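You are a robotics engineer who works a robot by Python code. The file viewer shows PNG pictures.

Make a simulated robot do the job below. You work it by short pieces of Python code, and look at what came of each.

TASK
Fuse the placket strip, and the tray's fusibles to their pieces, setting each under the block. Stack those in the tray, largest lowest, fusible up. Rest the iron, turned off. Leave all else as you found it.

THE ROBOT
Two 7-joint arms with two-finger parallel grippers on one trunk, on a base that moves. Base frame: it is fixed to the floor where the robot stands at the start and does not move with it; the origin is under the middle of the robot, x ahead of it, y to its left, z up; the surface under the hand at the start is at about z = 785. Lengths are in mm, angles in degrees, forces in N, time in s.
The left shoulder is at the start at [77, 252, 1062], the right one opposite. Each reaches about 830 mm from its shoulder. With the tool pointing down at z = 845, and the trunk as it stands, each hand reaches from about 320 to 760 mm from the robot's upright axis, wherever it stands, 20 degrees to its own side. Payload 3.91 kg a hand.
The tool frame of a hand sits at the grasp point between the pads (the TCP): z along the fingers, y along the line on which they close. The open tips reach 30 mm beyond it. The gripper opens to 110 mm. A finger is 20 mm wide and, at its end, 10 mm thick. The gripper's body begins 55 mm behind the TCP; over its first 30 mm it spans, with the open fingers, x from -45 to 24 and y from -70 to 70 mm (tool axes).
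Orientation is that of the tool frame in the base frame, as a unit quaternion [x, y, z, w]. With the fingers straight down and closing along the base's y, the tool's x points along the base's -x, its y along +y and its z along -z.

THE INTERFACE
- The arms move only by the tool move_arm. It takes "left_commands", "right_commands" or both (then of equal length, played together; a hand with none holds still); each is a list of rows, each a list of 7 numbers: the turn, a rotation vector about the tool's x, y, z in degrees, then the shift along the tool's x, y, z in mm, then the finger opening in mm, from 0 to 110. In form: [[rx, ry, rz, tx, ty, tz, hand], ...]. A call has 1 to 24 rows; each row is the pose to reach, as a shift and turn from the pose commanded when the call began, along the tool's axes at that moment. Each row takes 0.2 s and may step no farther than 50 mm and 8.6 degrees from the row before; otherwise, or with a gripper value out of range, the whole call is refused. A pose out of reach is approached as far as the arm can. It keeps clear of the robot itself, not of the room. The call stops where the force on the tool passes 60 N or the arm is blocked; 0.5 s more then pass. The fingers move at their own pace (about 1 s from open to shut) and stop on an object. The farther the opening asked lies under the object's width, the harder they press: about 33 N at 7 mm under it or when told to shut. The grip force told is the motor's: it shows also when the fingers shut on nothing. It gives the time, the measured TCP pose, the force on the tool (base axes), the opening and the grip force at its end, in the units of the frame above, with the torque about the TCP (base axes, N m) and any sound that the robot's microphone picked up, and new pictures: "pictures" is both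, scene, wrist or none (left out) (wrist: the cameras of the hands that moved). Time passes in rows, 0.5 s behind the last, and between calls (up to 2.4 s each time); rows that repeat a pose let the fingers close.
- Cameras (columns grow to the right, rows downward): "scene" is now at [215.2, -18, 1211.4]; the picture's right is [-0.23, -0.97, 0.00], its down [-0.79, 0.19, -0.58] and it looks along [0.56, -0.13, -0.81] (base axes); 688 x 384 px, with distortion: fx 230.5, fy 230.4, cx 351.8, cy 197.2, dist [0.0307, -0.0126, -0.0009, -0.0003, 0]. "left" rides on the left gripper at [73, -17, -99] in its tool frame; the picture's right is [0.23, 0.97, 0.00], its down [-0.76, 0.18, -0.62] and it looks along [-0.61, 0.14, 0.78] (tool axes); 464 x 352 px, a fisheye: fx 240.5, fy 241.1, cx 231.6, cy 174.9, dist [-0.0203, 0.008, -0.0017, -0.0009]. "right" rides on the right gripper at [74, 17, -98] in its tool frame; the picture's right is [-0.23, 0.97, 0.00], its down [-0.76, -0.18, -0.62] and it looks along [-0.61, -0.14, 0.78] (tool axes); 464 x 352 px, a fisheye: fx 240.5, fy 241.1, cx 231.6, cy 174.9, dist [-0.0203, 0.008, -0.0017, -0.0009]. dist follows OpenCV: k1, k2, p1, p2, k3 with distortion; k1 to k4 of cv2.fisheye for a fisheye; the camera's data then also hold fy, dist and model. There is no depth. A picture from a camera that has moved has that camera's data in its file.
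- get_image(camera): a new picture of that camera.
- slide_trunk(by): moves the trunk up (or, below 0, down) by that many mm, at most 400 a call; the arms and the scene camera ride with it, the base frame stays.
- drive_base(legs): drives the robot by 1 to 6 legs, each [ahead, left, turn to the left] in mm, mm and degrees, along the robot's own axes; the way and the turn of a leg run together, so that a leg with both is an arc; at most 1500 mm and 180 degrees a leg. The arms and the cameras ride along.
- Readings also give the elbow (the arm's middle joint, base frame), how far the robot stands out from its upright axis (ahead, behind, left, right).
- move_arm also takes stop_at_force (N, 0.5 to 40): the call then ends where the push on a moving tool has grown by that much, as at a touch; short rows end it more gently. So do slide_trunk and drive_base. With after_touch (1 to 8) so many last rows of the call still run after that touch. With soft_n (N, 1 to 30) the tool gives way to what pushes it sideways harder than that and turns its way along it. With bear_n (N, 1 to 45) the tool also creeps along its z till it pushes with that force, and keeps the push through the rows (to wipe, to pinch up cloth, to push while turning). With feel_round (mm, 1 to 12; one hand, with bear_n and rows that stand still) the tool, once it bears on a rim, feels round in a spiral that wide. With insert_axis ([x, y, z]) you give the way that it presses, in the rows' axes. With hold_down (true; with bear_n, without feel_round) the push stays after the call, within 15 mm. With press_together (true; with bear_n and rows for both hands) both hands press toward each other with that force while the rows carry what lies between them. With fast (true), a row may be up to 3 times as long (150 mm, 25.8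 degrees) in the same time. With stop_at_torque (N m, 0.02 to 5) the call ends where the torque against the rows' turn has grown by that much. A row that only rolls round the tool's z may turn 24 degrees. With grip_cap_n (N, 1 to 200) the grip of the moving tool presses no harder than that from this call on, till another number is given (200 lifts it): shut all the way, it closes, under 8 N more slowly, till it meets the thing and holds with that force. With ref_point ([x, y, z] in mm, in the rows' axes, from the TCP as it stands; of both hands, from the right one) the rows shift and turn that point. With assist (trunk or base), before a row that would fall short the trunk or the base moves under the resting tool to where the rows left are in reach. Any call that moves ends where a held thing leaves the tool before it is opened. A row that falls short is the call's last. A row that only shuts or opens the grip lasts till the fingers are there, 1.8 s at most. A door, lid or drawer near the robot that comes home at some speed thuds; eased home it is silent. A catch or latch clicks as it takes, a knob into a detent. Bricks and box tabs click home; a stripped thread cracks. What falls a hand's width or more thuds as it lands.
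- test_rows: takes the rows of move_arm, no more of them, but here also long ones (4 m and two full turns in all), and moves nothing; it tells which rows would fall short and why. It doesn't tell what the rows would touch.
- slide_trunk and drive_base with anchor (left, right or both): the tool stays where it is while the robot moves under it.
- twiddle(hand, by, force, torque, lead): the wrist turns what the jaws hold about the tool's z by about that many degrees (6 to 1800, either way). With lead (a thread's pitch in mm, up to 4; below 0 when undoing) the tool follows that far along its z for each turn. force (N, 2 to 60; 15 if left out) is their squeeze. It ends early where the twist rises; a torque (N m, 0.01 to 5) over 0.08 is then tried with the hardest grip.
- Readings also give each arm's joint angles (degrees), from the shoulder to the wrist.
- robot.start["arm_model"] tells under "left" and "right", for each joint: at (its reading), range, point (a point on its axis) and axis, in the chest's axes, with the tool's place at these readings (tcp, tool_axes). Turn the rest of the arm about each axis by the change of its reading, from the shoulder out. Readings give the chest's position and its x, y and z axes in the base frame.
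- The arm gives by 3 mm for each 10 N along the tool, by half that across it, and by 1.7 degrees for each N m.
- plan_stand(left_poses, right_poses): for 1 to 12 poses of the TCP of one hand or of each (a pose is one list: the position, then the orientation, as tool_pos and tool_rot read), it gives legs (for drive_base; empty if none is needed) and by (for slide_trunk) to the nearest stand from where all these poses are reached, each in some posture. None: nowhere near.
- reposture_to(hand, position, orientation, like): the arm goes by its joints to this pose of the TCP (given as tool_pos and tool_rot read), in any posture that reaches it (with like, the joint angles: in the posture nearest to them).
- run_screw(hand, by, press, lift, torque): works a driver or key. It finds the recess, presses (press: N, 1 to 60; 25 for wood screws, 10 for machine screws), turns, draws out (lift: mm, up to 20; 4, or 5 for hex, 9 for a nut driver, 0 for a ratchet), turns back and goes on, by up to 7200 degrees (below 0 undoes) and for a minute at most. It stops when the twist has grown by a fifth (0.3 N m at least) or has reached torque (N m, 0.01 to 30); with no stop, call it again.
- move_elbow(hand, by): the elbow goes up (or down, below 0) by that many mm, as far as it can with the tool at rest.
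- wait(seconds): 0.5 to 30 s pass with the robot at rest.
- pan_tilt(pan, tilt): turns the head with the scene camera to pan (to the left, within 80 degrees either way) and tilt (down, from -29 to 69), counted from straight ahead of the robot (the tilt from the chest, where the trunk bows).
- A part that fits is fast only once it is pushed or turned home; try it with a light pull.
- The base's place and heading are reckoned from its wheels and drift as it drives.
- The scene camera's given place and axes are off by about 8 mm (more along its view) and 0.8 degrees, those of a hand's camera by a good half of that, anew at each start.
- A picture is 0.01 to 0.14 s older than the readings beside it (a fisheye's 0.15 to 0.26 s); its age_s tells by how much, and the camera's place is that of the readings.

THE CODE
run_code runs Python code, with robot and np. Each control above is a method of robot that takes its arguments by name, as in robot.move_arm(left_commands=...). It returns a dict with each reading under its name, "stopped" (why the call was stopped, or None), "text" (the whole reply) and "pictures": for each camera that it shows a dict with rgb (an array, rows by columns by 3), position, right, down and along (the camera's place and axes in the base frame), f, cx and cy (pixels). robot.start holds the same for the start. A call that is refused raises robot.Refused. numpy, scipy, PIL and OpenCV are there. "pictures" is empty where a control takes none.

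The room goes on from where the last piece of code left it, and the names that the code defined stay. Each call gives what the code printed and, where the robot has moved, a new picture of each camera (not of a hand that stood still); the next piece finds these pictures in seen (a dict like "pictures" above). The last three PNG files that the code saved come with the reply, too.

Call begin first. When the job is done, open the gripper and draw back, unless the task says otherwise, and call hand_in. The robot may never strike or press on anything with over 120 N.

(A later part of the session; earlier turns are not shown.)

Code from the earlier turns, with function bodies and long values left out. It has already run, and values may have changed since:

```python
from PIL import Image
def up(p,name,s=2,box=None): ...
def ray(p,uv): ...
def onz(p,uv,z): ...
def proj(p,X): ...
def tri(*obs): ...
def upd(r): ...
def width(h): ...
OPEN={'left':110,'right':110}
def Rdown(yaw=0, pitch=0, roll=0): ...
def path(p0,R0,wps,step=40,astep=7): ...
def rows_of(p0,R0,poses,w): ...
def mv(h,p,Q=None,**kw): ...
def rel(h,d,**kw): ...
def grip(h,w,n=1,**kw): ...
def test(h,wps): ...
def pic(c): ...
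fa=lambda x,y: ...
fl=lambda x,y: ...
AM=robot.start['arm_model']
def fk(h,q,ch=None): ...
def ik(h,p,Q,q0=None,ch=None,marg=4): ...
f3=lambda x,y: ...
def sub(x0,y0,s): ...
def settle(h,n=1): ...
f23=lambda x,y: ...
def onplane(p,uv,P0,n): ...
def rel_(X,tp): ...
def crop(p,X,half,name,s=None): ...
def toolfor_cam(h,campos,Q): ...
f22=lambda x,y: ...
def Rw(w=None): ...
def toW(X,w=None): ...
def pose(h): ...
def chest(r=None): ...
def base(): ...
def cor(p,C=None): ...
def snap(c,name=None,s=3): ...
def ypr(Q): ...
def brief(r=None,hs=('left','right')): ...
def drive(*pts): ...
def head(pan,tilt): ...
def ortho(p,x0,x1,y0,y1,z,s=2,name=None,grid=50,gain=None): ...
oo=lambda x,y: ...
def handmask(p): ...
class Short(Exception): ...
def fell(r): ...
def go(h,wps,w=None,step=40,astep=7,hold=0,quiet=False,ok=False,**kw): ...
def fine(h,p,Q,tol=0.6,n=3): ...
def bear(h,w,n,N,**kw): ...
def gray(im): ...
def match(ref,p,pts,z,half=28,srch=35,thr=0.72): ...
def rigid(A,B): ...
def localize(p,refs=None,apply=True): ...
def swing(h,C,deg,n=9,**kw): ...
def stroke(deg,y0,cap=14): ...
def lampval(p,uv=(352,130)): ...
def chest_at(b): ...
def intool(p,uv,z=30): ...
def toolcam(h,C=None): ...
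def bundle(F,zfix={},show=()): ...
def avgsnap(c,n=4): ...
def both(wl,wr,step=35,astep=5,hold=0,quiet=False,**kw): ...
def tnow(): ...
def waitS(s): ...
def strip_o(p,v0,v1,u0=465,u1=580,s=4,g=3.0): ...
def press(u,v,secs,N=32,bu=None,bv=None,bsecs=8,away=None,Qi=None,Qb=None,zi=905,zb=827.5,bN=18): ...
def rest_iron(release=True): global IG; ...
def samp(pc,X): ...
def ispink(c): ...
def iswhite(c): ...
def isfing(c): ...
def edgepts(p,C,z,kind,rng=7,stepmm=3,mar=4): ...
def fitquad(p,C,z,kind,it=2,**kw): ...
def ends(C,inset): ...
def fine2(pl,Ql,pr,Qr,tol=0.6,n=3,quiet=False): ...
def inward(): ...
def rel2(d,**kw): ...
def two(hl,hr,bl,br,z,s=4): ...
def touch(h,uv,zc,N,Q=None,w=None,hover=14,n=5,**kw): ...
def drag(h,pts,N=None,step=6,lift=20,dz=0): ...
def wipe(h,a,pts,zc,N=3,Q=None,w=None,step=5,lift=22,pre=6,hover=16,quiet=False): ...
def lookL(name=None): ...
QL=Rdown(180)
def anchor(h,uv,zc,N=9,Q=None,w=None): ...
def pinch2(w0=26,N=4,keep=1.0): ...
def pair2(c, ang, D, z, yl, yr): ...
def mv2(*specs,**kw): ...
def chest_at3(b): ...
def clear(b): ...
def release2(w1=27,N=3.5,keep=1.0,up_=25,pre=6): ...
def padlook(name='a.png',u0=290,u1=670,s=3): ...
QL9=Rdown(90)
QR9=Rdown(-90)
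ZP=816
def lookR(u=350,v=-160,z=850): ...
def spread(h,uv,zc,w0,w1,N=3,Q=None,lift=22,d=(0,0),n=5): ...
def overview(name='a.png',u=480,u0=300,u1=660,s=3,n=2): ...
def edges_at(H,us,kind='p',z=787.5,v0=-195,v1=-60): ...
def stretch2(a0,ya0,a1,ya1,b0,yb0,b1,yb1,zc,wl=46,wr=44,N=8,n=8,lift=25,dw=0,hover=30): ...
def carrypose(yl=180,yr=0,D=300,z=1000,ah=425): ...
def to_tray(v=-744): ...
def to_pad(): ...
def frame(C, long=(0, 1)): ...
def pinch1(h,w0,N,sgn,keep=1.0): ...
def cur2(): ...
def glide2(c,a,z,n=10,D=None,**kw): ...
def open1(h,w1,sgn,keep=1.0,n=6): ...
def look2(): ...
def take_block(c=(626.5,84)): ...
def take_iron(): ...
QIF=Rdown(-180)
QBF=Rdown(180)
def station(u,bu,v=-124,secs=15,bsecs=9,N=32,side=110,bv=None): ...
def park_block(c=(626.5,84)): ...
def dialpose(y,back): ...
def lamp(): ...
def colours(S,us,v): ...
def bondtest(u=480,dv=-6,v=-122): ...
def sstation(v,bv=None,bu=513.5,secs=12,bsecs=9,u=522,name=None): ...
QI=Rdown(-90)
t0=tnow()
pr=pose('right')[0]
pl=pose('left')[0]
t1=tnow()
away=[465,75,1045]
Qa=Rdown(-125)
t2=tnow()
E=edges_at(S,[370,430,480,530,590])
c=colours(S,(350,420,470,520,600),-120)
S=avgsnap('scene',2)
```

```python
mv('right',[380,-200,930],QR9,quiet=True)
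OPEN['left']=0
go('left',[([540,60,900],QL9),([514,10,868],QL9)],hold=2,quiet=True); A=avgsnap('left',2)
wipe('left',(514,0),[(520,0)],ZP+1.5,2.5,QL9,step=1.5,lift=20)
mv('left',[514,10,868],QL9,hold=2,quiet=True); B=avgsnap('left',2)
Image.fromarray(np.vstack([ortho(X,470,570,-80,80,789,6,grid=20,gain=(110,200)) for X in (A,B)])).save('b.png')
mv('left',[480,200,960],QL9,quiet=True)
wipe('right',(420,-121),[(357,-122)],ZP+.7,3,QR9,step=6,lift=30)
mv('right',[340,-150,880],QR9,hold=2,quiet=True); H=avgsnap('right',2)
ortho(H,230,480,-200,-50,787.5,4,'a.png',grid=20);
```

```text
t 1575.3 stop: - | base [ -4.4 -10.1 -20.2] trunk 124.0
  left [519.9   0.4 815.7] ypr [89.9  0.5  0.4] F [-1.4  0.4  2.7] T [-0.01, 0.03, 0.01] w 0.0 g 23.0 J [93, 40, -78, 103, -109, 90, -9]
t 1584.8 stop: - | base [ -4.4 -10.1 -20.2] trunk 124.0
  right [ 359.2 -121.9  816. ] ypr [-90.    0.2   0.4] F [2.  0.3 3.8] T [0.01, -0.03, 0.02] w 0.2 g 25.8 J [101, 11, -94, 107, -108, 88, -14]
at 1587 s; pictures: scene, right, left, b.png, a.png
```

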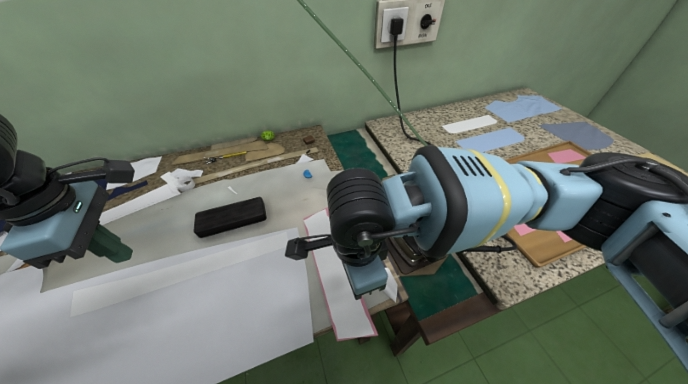

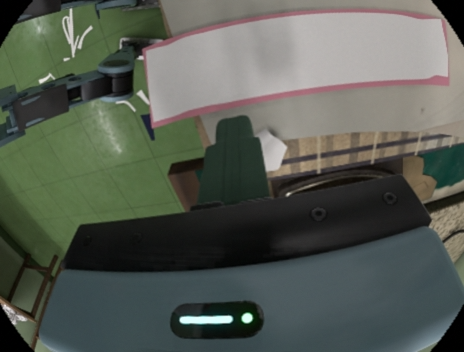

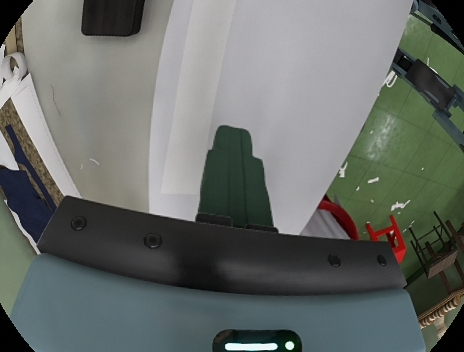

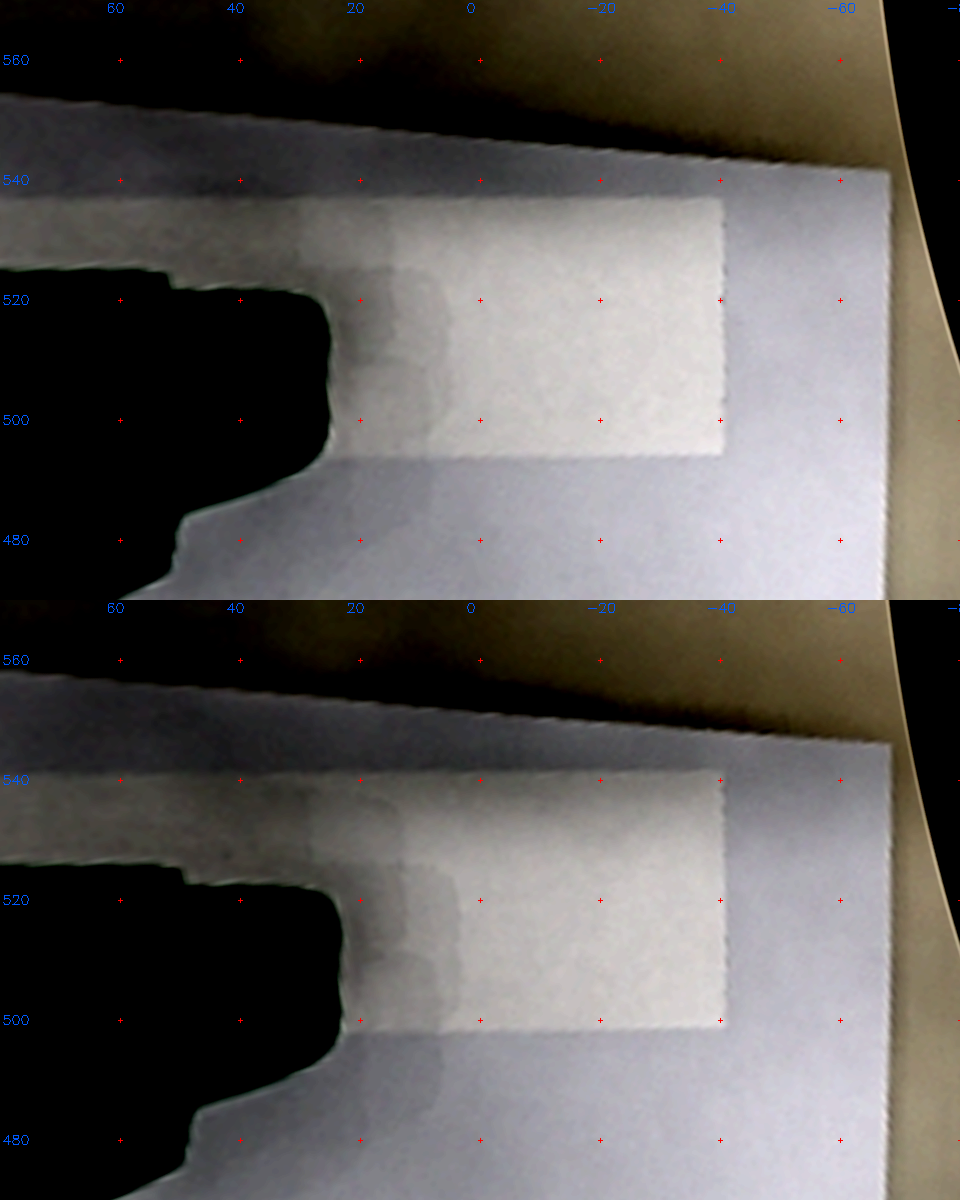

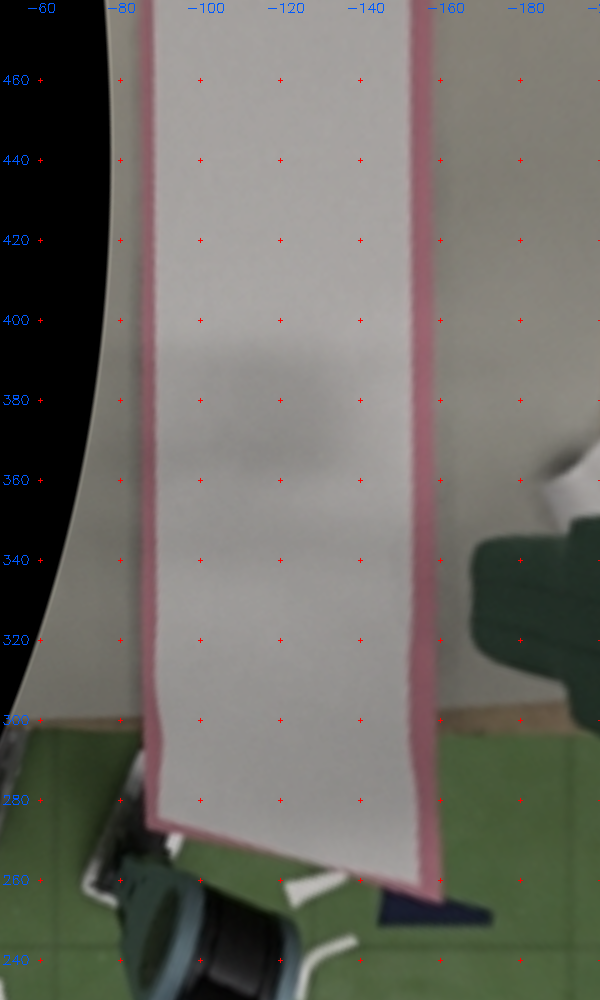

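```python
go('left',[([520,0,880],QL9)],quiet=True)
wipe('left',(520,0),[(515,0)],ZP+1.5,2.5,QL9,step=1.5,lift=30)
mv('left',[450,190,980],QL9,quiet=True)
print(np.array(AM['right']['range']).tolist())
for b in [(-250,-10,0),(-330,-10,0),(-400,-10,0),(-330,100,0),(-250,100,-20),(-200,200,-35),(-300,-100,0)]:
    ch=chest_at3(b); out=[]
    for th in (90,75,60):
        q0=np.array([100,30,-90,110,-100,60,-13.])
        q,e=ik('right',np.array([259,-122,787.]),Rdown(-90,0,th),q0,ch); out.append((np.round(q).astype(int).tolist(),e))
    print(b,out)
```

```text
t 1592.4 stop: - | base [ -4.4 -10.1 -20.2] trunk 124.0
  left [515.7   0.3 814.9] ypr [89.9 -0.1 -0.2] F [1.8 0.  2.4] T [-0.01, -0.06, 0.02] w 0.0 g 23.6 J [93, 41, -78, 105, -110, 90, -8]
[[-66.0, 170.0], [-23.0, 147.0], [-147.0, 147.0], [2.0, 144.0], [-164.0, 164.0], [-115.0, 115.0], [-172.0, 172.0]]
(-250, -10, 0) [([115, -3, -143, 105, -160, 108, 59], 82.0), ([119, 2, -143, 110, -160, 96, 56], 51.8), ([124, 8, -143, 114, -160, 81, 52], 20.8)]
(-330, -10, 0) [([116, -2, -143, 91, -160, 93, 54], 84.4), ([120, 3, -143, 96, -160, 80, 50], 50.9), ([124, 9, -143, 100, -160, 66, 46], 15.6)]
(-400, -10, 0) [([114, -3, -143, 75, -160, 79, 49], 83.8), ([118, 2, -143, 80, -160, 67, 46], 47.0), ([122, 8, -143, 84, -160, 54, 43], 8.0)]
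(-330, 100, 0) [([27, -6, 1, 95, -160, 5, -116], 0.0), ([124, 17, -143, 102, -160, 75, 44], 86.2), ([127, 25, -143, 104, -160, 59, 36], 45.3)]
(-250, 100, -20) [([26, -7, -19, 93, -160, 4, -118], 0.0), ([24, -19, -8, 100, -160, 28, -130], 11.1), ([127, 1, -143, 102, -160, 58, 41], 41.0)]
(-200, 200, -35) [([38, 8, -35, 89, -160, 3, -98], 0.0), ([36, 2, -27, 96, -160, 28, -105], 0.0), ([41, 1, -26, 98, -160, 50, -102], 14.4)]
(-300, -100, 0) [([113, -12, -143, 87, -160, 97, 55], 57.1), ([117, -8, -143, 93, -160, 86, 53], 22.4), ([117, 1, -135, 97, -160, 75, 43], 0.0)]
at 1595 s; pictures: scene, left
```

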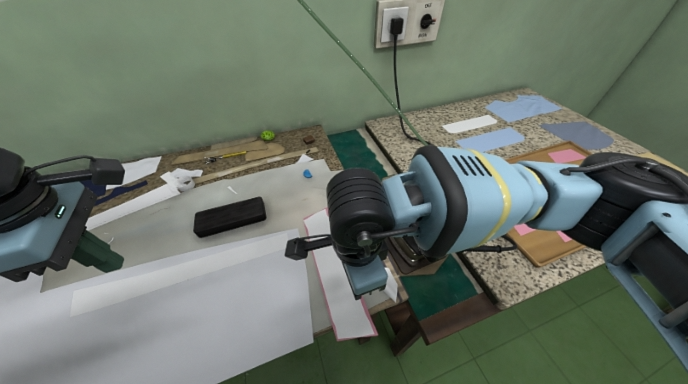

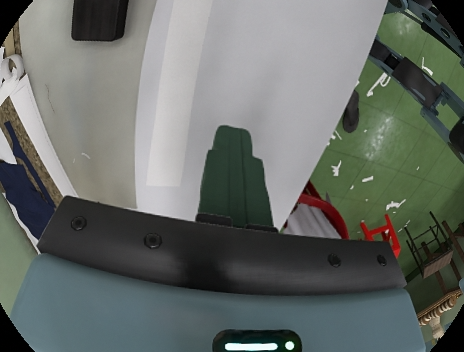

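```python
RG=np.array(AM['right']['range'])
def cont(b,P,ths=(0,15,30,45,60,70,80,90)):
    ch=chest_at3(b); q=np.array([105,25,-88,100,-100,88,-13.+b[2]]); out=[]
    for th in ths:
        q,e=ik('right',np.array(P,float),Rdown(-90,0,th),q,ch); out.append((th,q.copy(),e,np.minimum(q-RG[:,0],RG[:,1]-q).min()))
    return out
res=[]
for hd in (-25,-35,-45,-55,-65):
  for ah in (450,520,590):
    for lf in (-200,-100,0):
        c,s=np.cos(np.radians(hd)),np.sin(np.radians(hd)); b=(259-ah*c+lf*s,-122-ah*s-lf*c,hd)
        if b[1]>260 or b[0]>-20: continue
        o=cont(b,(259,-122,787)); 
        print(np.round(b).astype(int).tolist(),(ah,lf),[(t,np.round(q).astype(int).tolist(),e) for t,q,e,m in o if t in(70,90)],'minJ6',int(min(x[1][5] for x in o)))
```

```text
[-64, 249, -25] (450, -200) [(70, [11, 28, -14, 124, -160, 29, -88], 0.0), (90, [9, 28, -17, 114, -160, -3, -90], 0.0)] minJ6 -3
[-107, 159, -25] (450, -100) [(70, [7, -17, -4, 123, -153, 44, -137], 0.0), (90, [10, 9, -20, 113, -129, 4, -138], 0.0)] minJ6 4
[-149, 68, -25] (450, 0) [(70, [126, -12, -143, 115, -160, 85, 53], 64.3), (90, [122, -18, -143, 112, -160, 103, 59], 107.6)] minJ6 60
[-170, 188, -25] (520, -100) [(70, [20, -18, 0, 112, -155, 46, -136], 0.0), (90, [21, 6, -18, 103, -123, 8, -142], 0.0)] minJ6 7
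[-212, 98, -25] (520, 0) [(70, [127, -8, -143, 105, -160, 71, 47], 68.9), (90, [123, -15, -143, 102, -160, 90, 54], 115.9)] minJ6 60
[-233, 218, -25] (590, -100) [(70, [34, 0, -13, 99, -160, 38, -109], 0.0), (90, [35, 11, -25, 90, -149, 3, -108], 0.0)] minJ6 2
[-276, 127, -25] (590, 0) [(70, [125, -5, -143, 91, -160, 56, 41], 68.7), (90, [122, -12, -143, 89, -160, 75, 49], 121.2)] minJ6 46
[-52, 218, -35] (450, -100) [(70, [17, 18, -22, 121, -156, 35, -102], 0.0), (90, [18, 25, -30, 111, -152, 0, -102], 0.0)] minJ6 0
[-110, 136, -35] (450, 0) [(70, [10, -19, -14, 116, -158, 44, -137], 0.0), (90, [17, 5, -30, 106, -133, 7, -138], 0.0)] minJ6 6
[-110, 258, -35] (520, -100) [(70, [34, 26, -33, 110, -160, 31, -84], 0.0), (90, [31, 25, -34, 101, -160, -1, -88], 0.0)] minJ6 0
[-167, 176, -35] (520, 0) [(70, [25, -12, -16, 105, -160, 42, -124], 0.0), (90, [30, 6, -32, 96, -140, 5, -124], 0.0)] minJ6 5
[-224, 216, -35] (590, 0) [(70, [41, -1, -26, 91, -160, 35, -105], 0.0), (90, [43, 8, -37, 83, -151, 1, -104], 0.0)] minJ6 0
[-59, 196, -45] (450, 0) [(70, [19, 0, -23, 115, -151, 43, -124], 0.0), (90, [28, 19, -41, 105, -130, 3, -125], 0.0)] minJ6 2
[-109, 246, -45] (520, 0) [(70, [46, 21, -47, 103, -160, 30, -82], 0.0), (90, [41, 20, -47, 94, -160, -1, -87], 0.0)] minJ6 0
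at 1595 s; pictures: none, as the robot has not moved
```

```python
OPEN['right']=44; OPEN['left']=40
both([([400,200,1000],QL9)],[([400,-300,1000],QR9)],quiet=True)
drive((-110,-10,-20),(-200,-40,0),(-300,-130,0)); S=snap('scene'); localize(S); print(base())
def endpose(tip,th,yaw=-90):
    Q=Rdown(yaw,0,th); return np.array(tip,float)-Q.apply([0,0,30]),Q
wps=[([200,-200,950],Rdown(-90,0,20)),endpose((245,-122,850),45),endpose((250,-122,817),60)]
test('right',wps+[endpose((288,-122,795),60)])
go('right',wps,hold=2)
H=avgsnap('right',2); up(H,'a.png',2); S=snap('scene','b.png',2)
```

```text
t 1601.4 stop: - | base [-301.6 -130.2    0.2] trunk 125.0
  left [  8.  207.9 999.5] ypr [110.8   0.2   0.1] F [0.4 0.2 0.1] T [0.02, 0.01, -0.02] w 39.9 g 0.0 J [102, 83, -59, 142, -78, 101, -10]
  right [ 182.5 -259.7  999.3] ypr [-69.3   0.    0.2] F [ 0.1 -0.1 -0.3] T [0.01, -0.03, -0.04] w 44.0 g 0.1 J [117, 33, -78, 105, -88, 101, -38]
localize: 57/80, rms 1.7, turn -0.43, shift [ 2.2 -4.9] at [ 543.5 -126.4]
[-299.4 -128.6   -0.2]
every row is in reach
t 1604.4 stop: - | base [-299.6 -128.9   -0.2] trunk 125.0
  right [ 222.5 -121.7  832.7] ypr [-90.   -0.4  59.9] F [-0.6  0.  -0.8] T [-0.0, 0.02, -0.02] w 44.0 g 0.1 J [110, 7, -118, 106, -164, 88, 28]
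at 1604 s; pictures: scene, right, left, a.png, b.png
```

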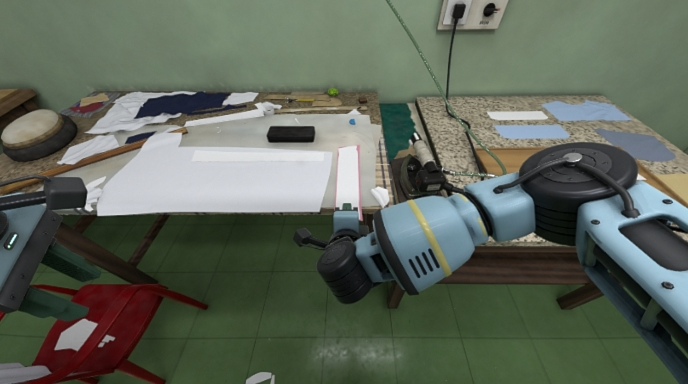

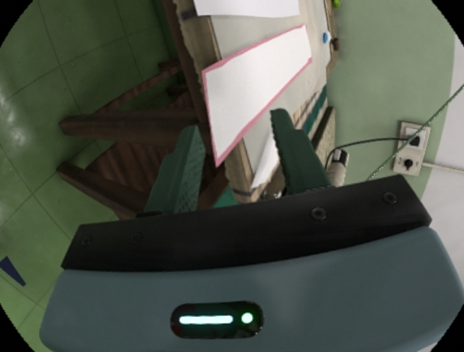

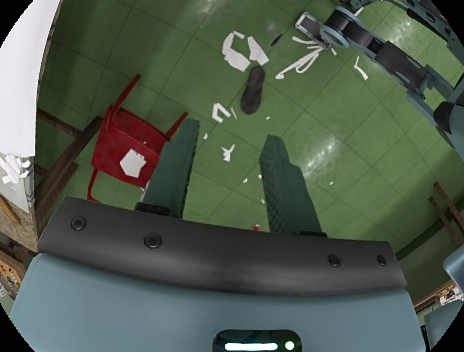

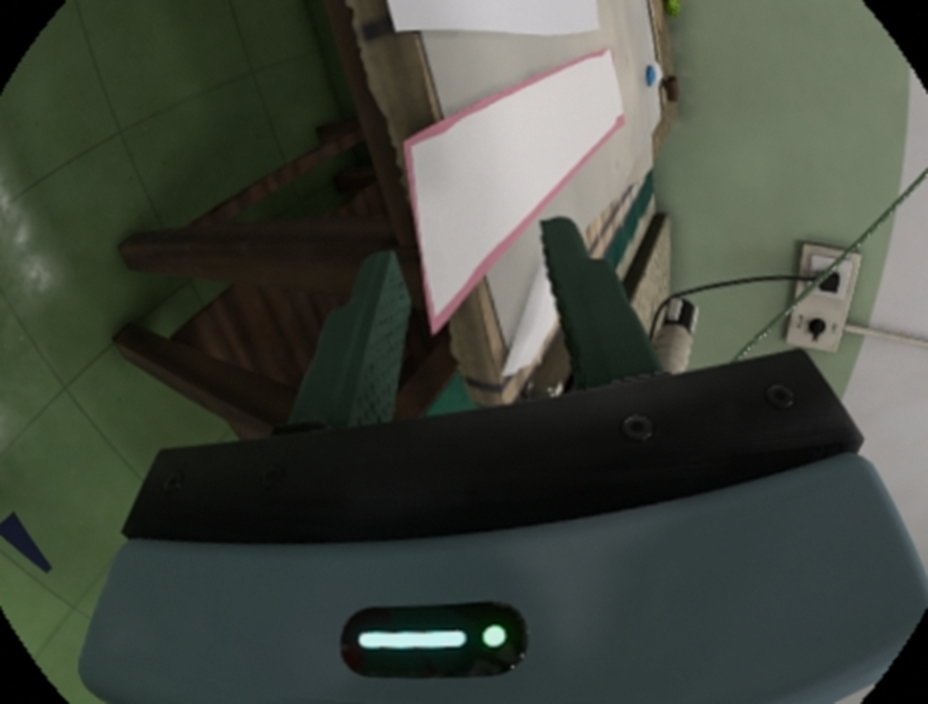

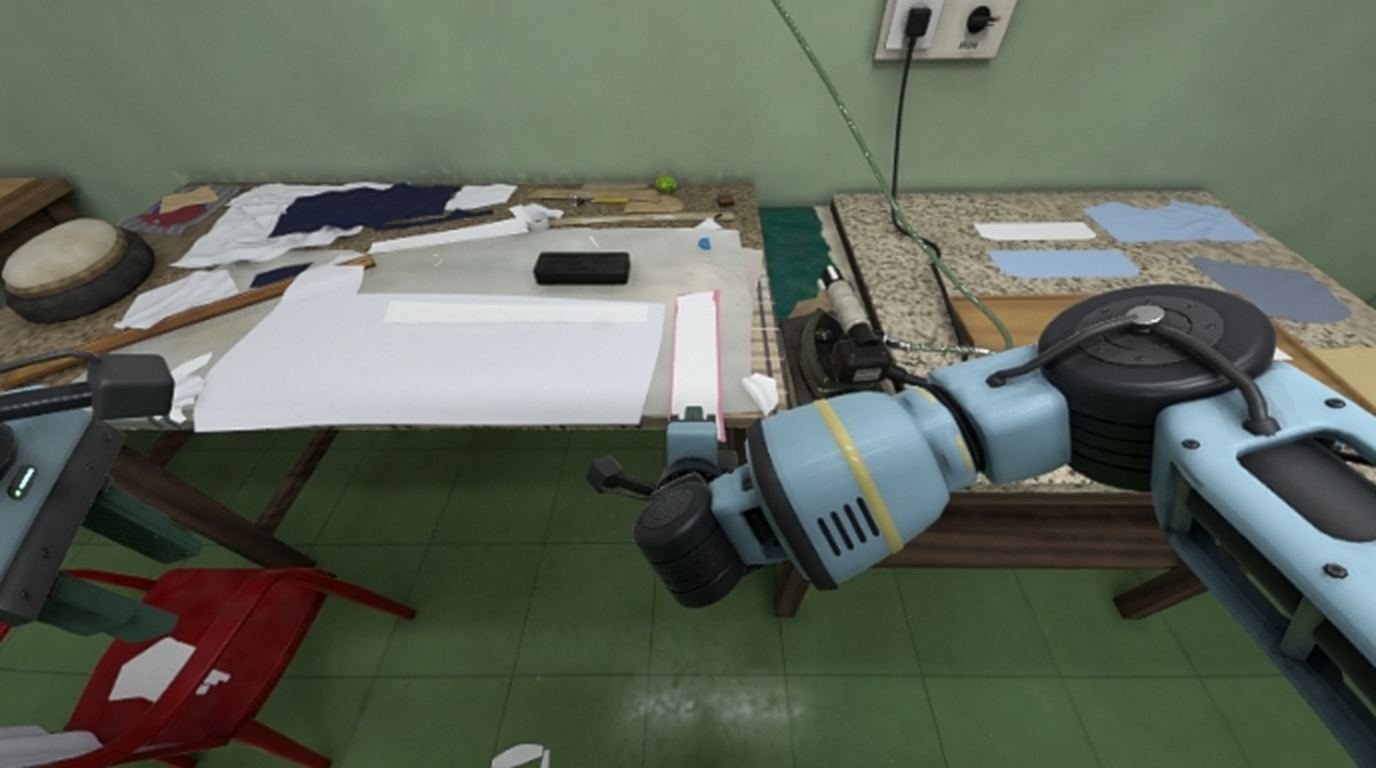

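```python
pc=cor(H)
for uv,u in (((202.5,71),273),((217,166.5),254.5)):
    d=ray(pc,np.array(uv)[None])[0]; o=np.array(pc['position']); t=(u-o[0])/d[0]; print((o+d*t).round(1))
r=go('right',[endpose((252,-122,795),60),endpose((288,-122,792),60)],step=10,hold=1,stop_at_force=5); assert not r['stopped']
go('right',[endpose((288,-122,794),60)],w=20,hold=1,quiet=True)
grip('right',0,3)
up(snap('right'),'a.png',2)
```

```text
[273.  -87.7 786.9]
[ 254.5 -159.6  789.7]
t 1607.2 stop: - | base [-299.6 -128.9   -0.2] trunk 125.0
  right [ 263.1 -123.1  806.4] ypr [-90.7  -0.4  60. ] F [-0.6  0.4  0.3] T [0.0, -0.01, -0.04] w 44.0 g 0.2 J [110, 5, -121, 95, -164, 80, 30]
t 1608.8 stop: - | base [-299.6 -128.9   -0.2] trunk 125.0
  right [ 262.3 -121.6  809.8] ypr [-89.1   0.8  59.8] F [0.  0.  0.2] T [0.01, -0.01, 0.01] w 1.8 g 32.9 J [110, 5, -121, 96, -163, 80, 29]
at 1609 s; pictures: scene, right, a.png
```

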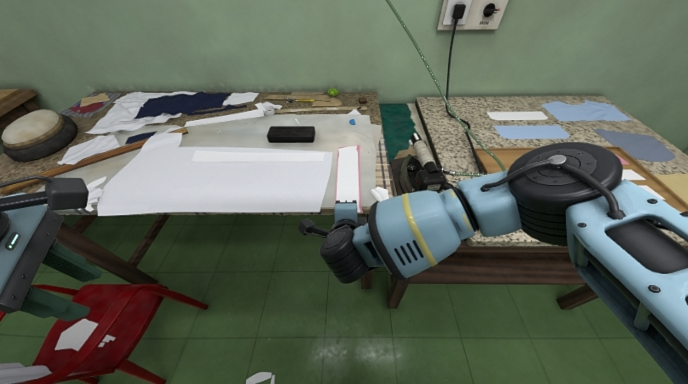

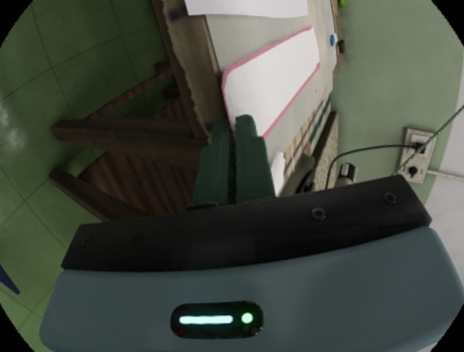

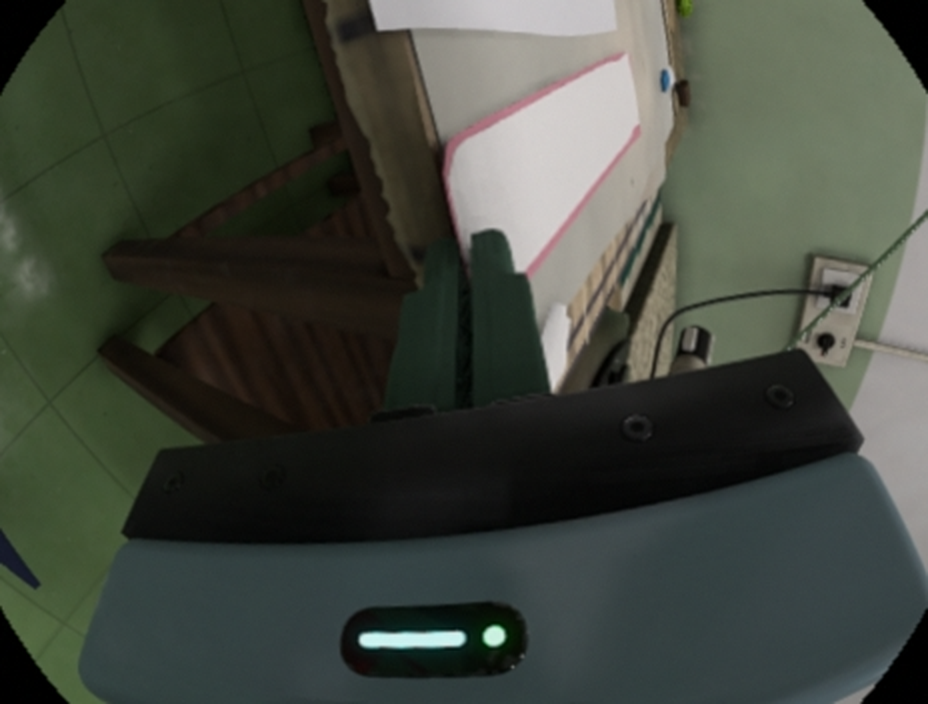

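```python
wps=[endpose((295,-122,850),58),endpose((320,-130,950),50),endpose((330,-150,1050),42),endpose((300,-180,1115),38)]
test('right',wps)
go('right',wps,step=25,astep=4,hold=3)
S=snap('scene','b.png',2); up(snap('right'),'a.png',2)
```

```text
every row is in reach
t 1612.9 stop: - | base [-299.6 -128.9   -0.2] trunk 125.0
  right [ 280.4 -179.9 1138.4] ypr [-89.9  -0.1  38.4] F [-0.4 -0.3 -0.1] T [0.0, 0.0, 0.01] w 1.8 g 33.0 J [142, 21, -93, 97, -104, 83, -13]
at 1614 s; pictures: scene, right, b.png, a.png
```

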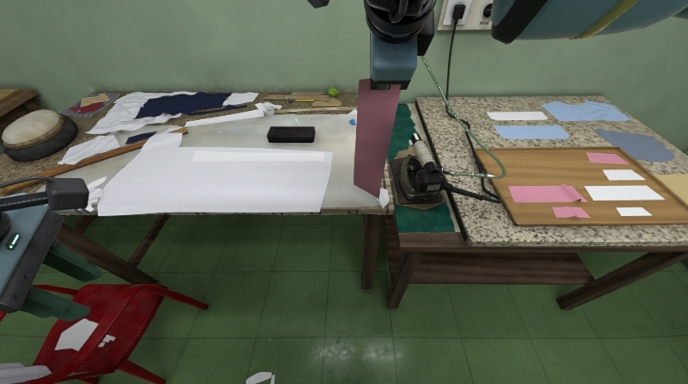

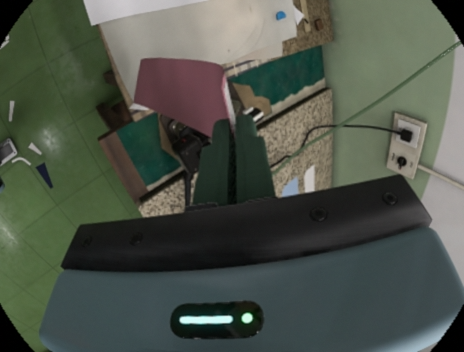

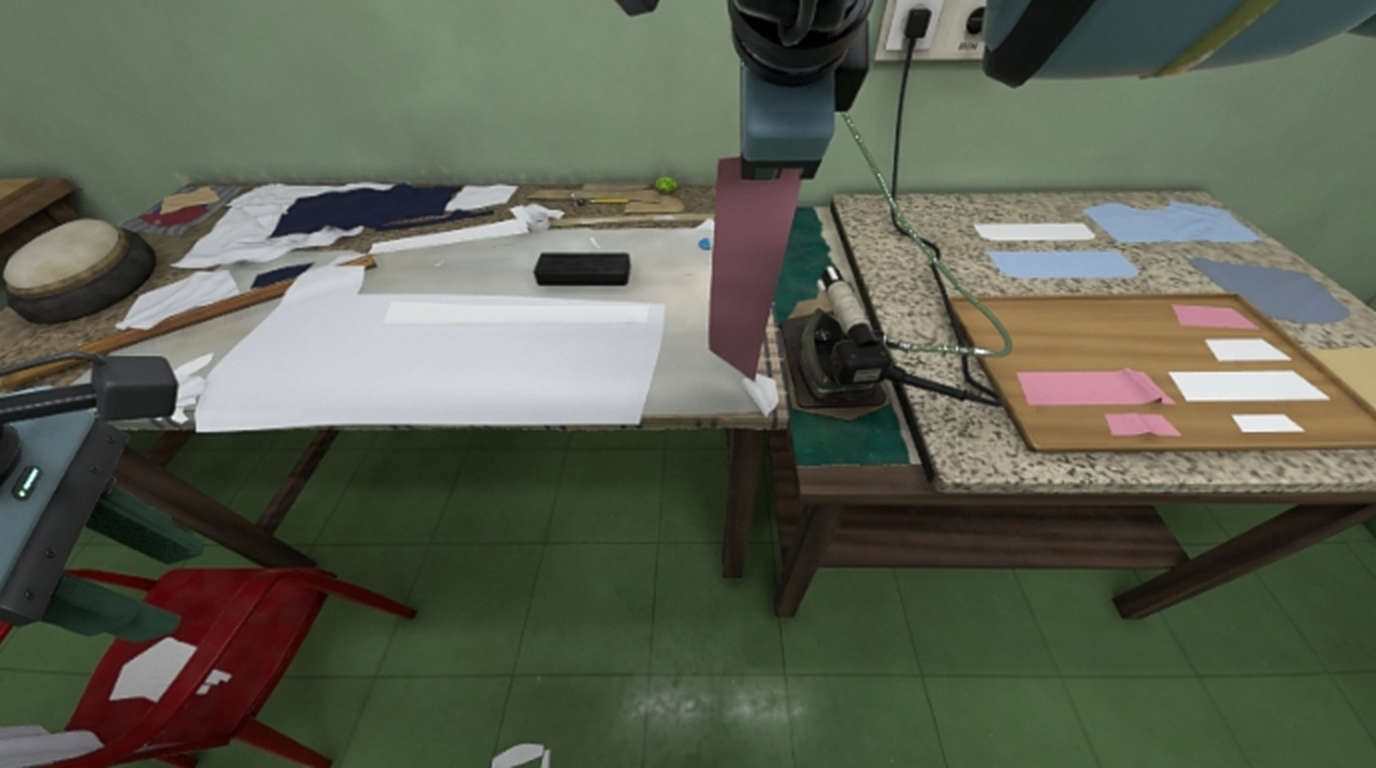

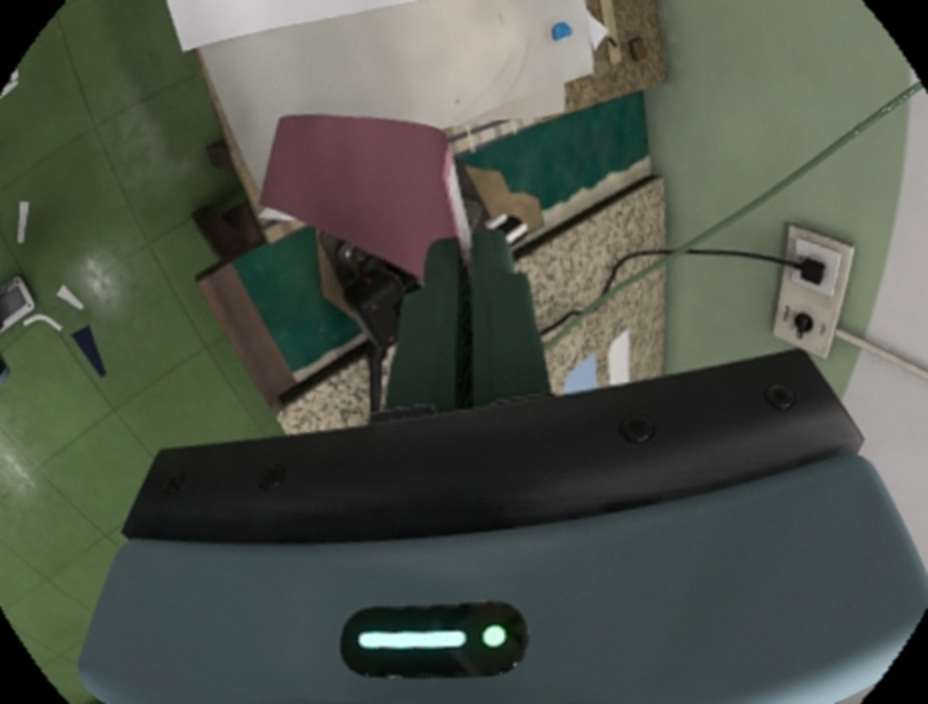

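```python
go('right',[endpose((280,-185,1135),36),endpose((130,-200,1135),25)],step=20,astep=4,quiet=True)
go('right',[endpose((130,-230,1135),22,-45),endpose((120,-230,1135),22,0)],step=20,astep=5,quiet=True,hold=1)
mv('left',[40,230,1000],QL9,quiet=True)
drive((-300,-680,0),(-112,-680,0)); S=snap('scene','b.png',2); localize(S); print(base(),pose('right')[0])
US=492
DR=[((US,-625,1085),22),((US,-660,1055),26),((US,-730,1000),32),((US,-805,930),38),((US,-865,845),44),((US,-892,795),48),((US,-897,776),48)]
test('right',[endpose(t,th,0) for t,th in DR]);
```

```text
t 1636.2 stop: - | base [-109.4 -691.8    0.3] trunk 123.0
  left [ 226.7 -333.9  998.6] ypr [90.2  0.2  0.3] F [ 0.5 -0.2 -0.3] T [-0.02, -0.01, 0.02] w 39.9 g 0.1 J [100, 83, -58, 136, -81, 102, -37]
  right [ 309.1 -803.3 1162.9] ypr [-0.2 -0.3 21.8] F [ 1.  -0.  -0.3] T [-0.0, -0.04, -0.01] w 1.8 g 32.7 J [130, 40, -66, 110, -64, 94, -101]
localize: 69/88, rms 1.7, turn -0.56, shift [ 2.9 -1.2] at [ 576.1 -421. ]
[-109.1 -686.3   -0.3] [ 308.3 -801.9 1162.9]
every row is in reach
at 1638 s; pictures: scene, right, left, b.png
```

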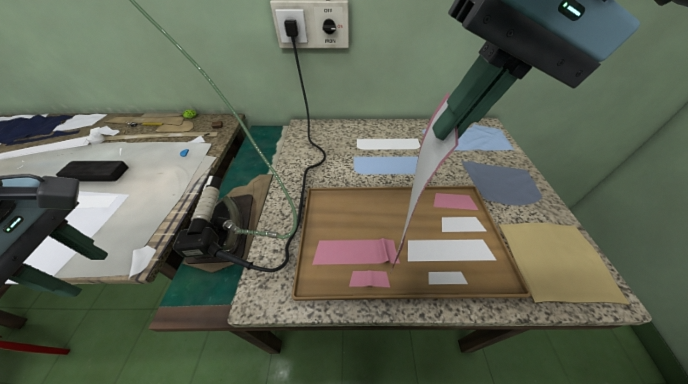

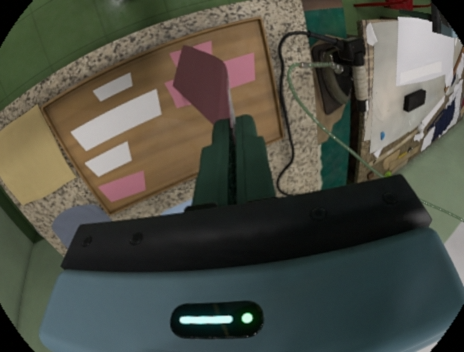

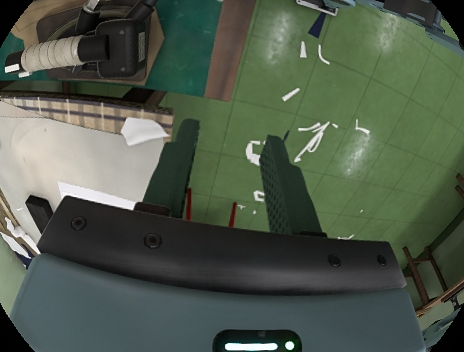

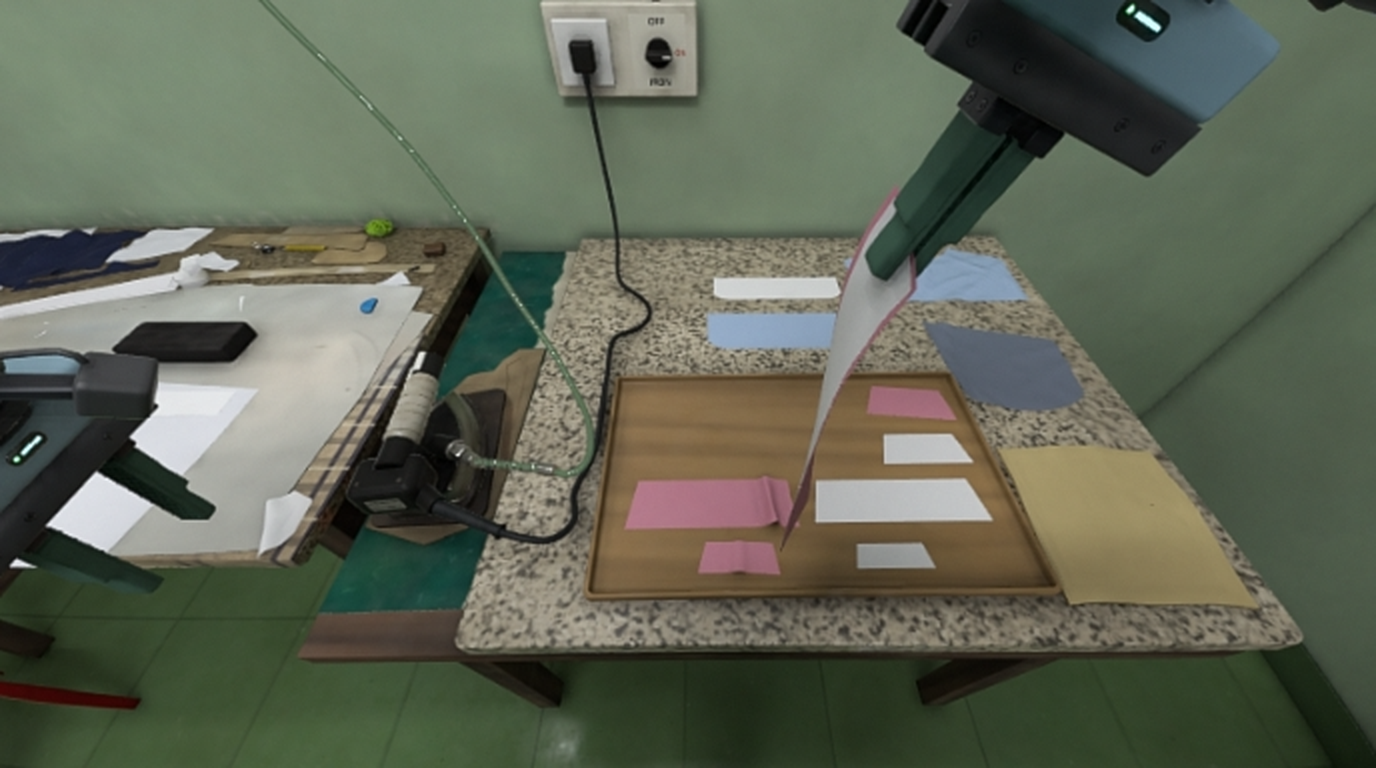

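```python
go('right',[endpose((US,-700,1125),22,0),endpose((US,-618,1100),22,0)],step=18,astep=4,hold=4,quiet=True)
go('right',[endpose(t,th,0) for t,th in [((US,-618,1072),22),((US,-660,1048),26),((US,-730,995),32),((US,-800,925),38)]],step=14,astep=3,hold=2)
S=snap('scene'); up(S,'b.png',4,(250,60,550,310))
```

```text
t 1647.8 stop: - | base [-108.8 -686.3   -0.3] trunk 123.0
  right [ 491.2 -817.3  950.5] ypr [-0.1 -0.1 38.3] F [0.4 0.4 0. ] T [-0.01, 0.01, 0.02] w 1.8 g 32.8 J [102, 34, -69, 77, -75, 74, -143]
at 1648 s; pictures: scene, right, b.png
```

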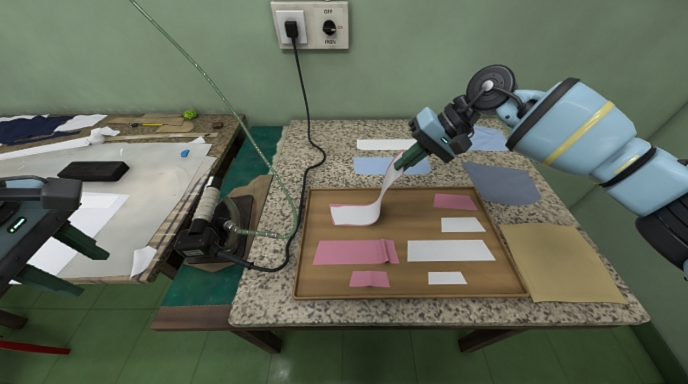

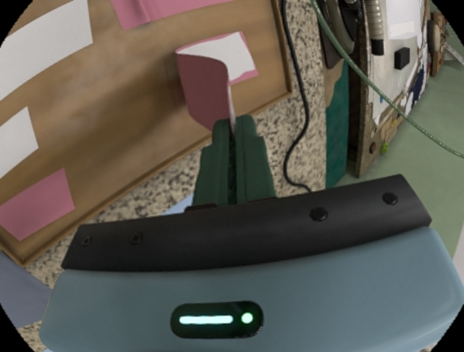

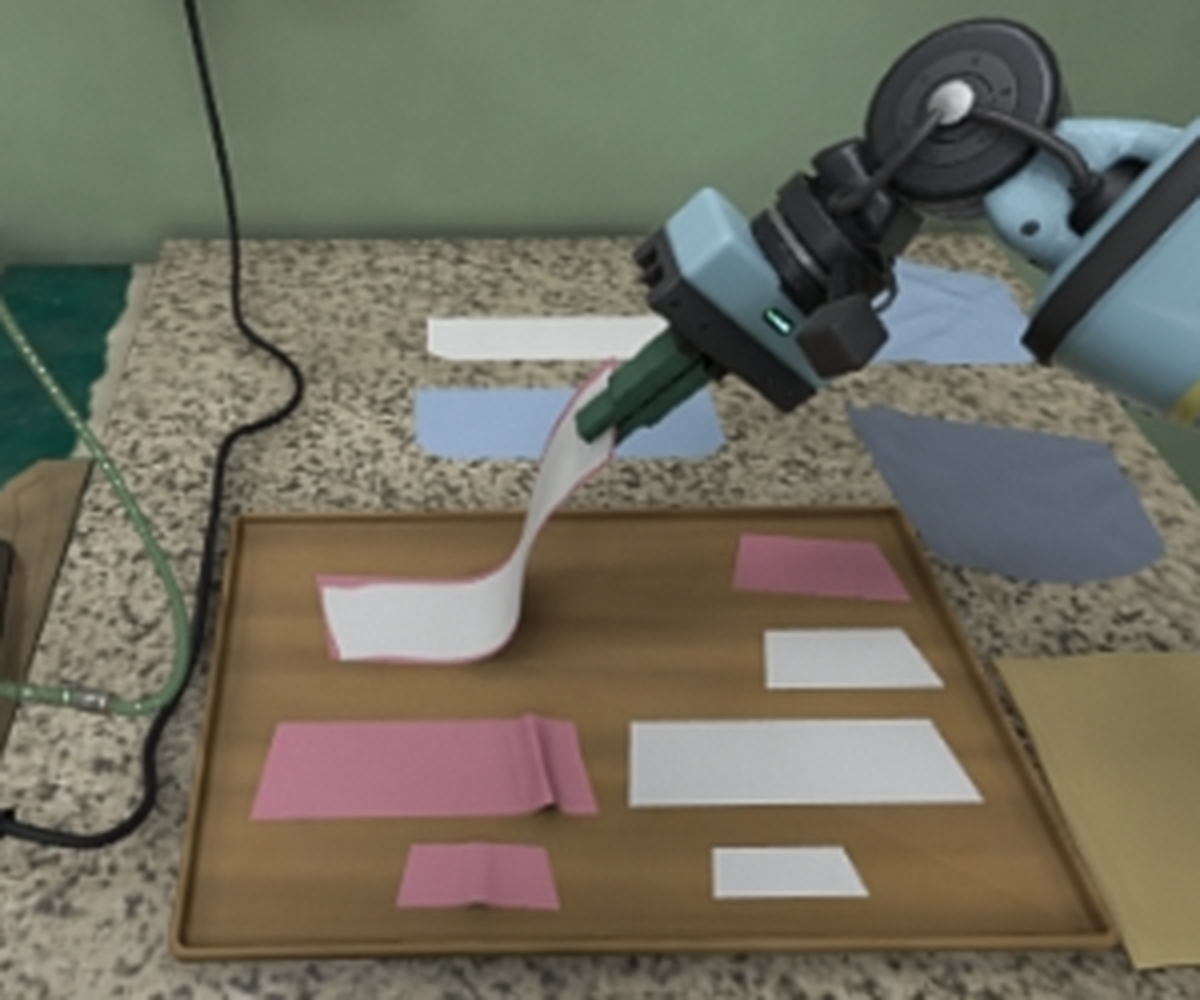

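```python
go('right',[endpose((US,-838,870),42,0),endpose((US,-845,845),44,0)],step=14,astep=3,hold=1,quiet=True)
OPEN['left']=0
go('left',[([300,-480,1000],Rdown(135)),([400,-620,960],QL),([490,-660,870],QL)],quiet=True)
S=snap('scene'); ortho(S,400,600,-1080,-560,761,2.4,'b.png')
wipe('left',(490,-665),[(490,-617)],792,3,QL,step=5,lift=0)
go('right',[endpose((US,-868,810),46,0),endpose((US,-886,781),48,0)],step=10,astep=3,hold=2,stop_at_force=6)
S=snap('scene'); ortho(S,400,600,-1080,-560,761,2.4,'a.png'); up(snap('right'),'c.png',2)
```

```text
t 1659.1 stop: - | base [-108.8 -686.3   -0.3] trunk 123.0
  left [ 489.7 -617.1  791.6] ypr [-179.7    0.1    0.2] F [ 0.3 -1.5  3. ] T [0.0, -0.01, -0.01] w 0.0 g 25.6 J [100, 12, -86, 61, -105, 82, 51]
t 1662.8 stop: - | base [-108.9 -686.3   -0.3] trunk 123.0
  right [ 492.3 -908.5  801.3] ypr [ 0.2  0.4 48.1] F [-0.1  2.2  0.3] T [0.05, 0.03, 0.0] w 1.8 g 32.6 J [80, 35, -52, 60, -75, 75, -173]
at 1663 s; pictures: scene, right, left, b.png, a.png, c.png
```

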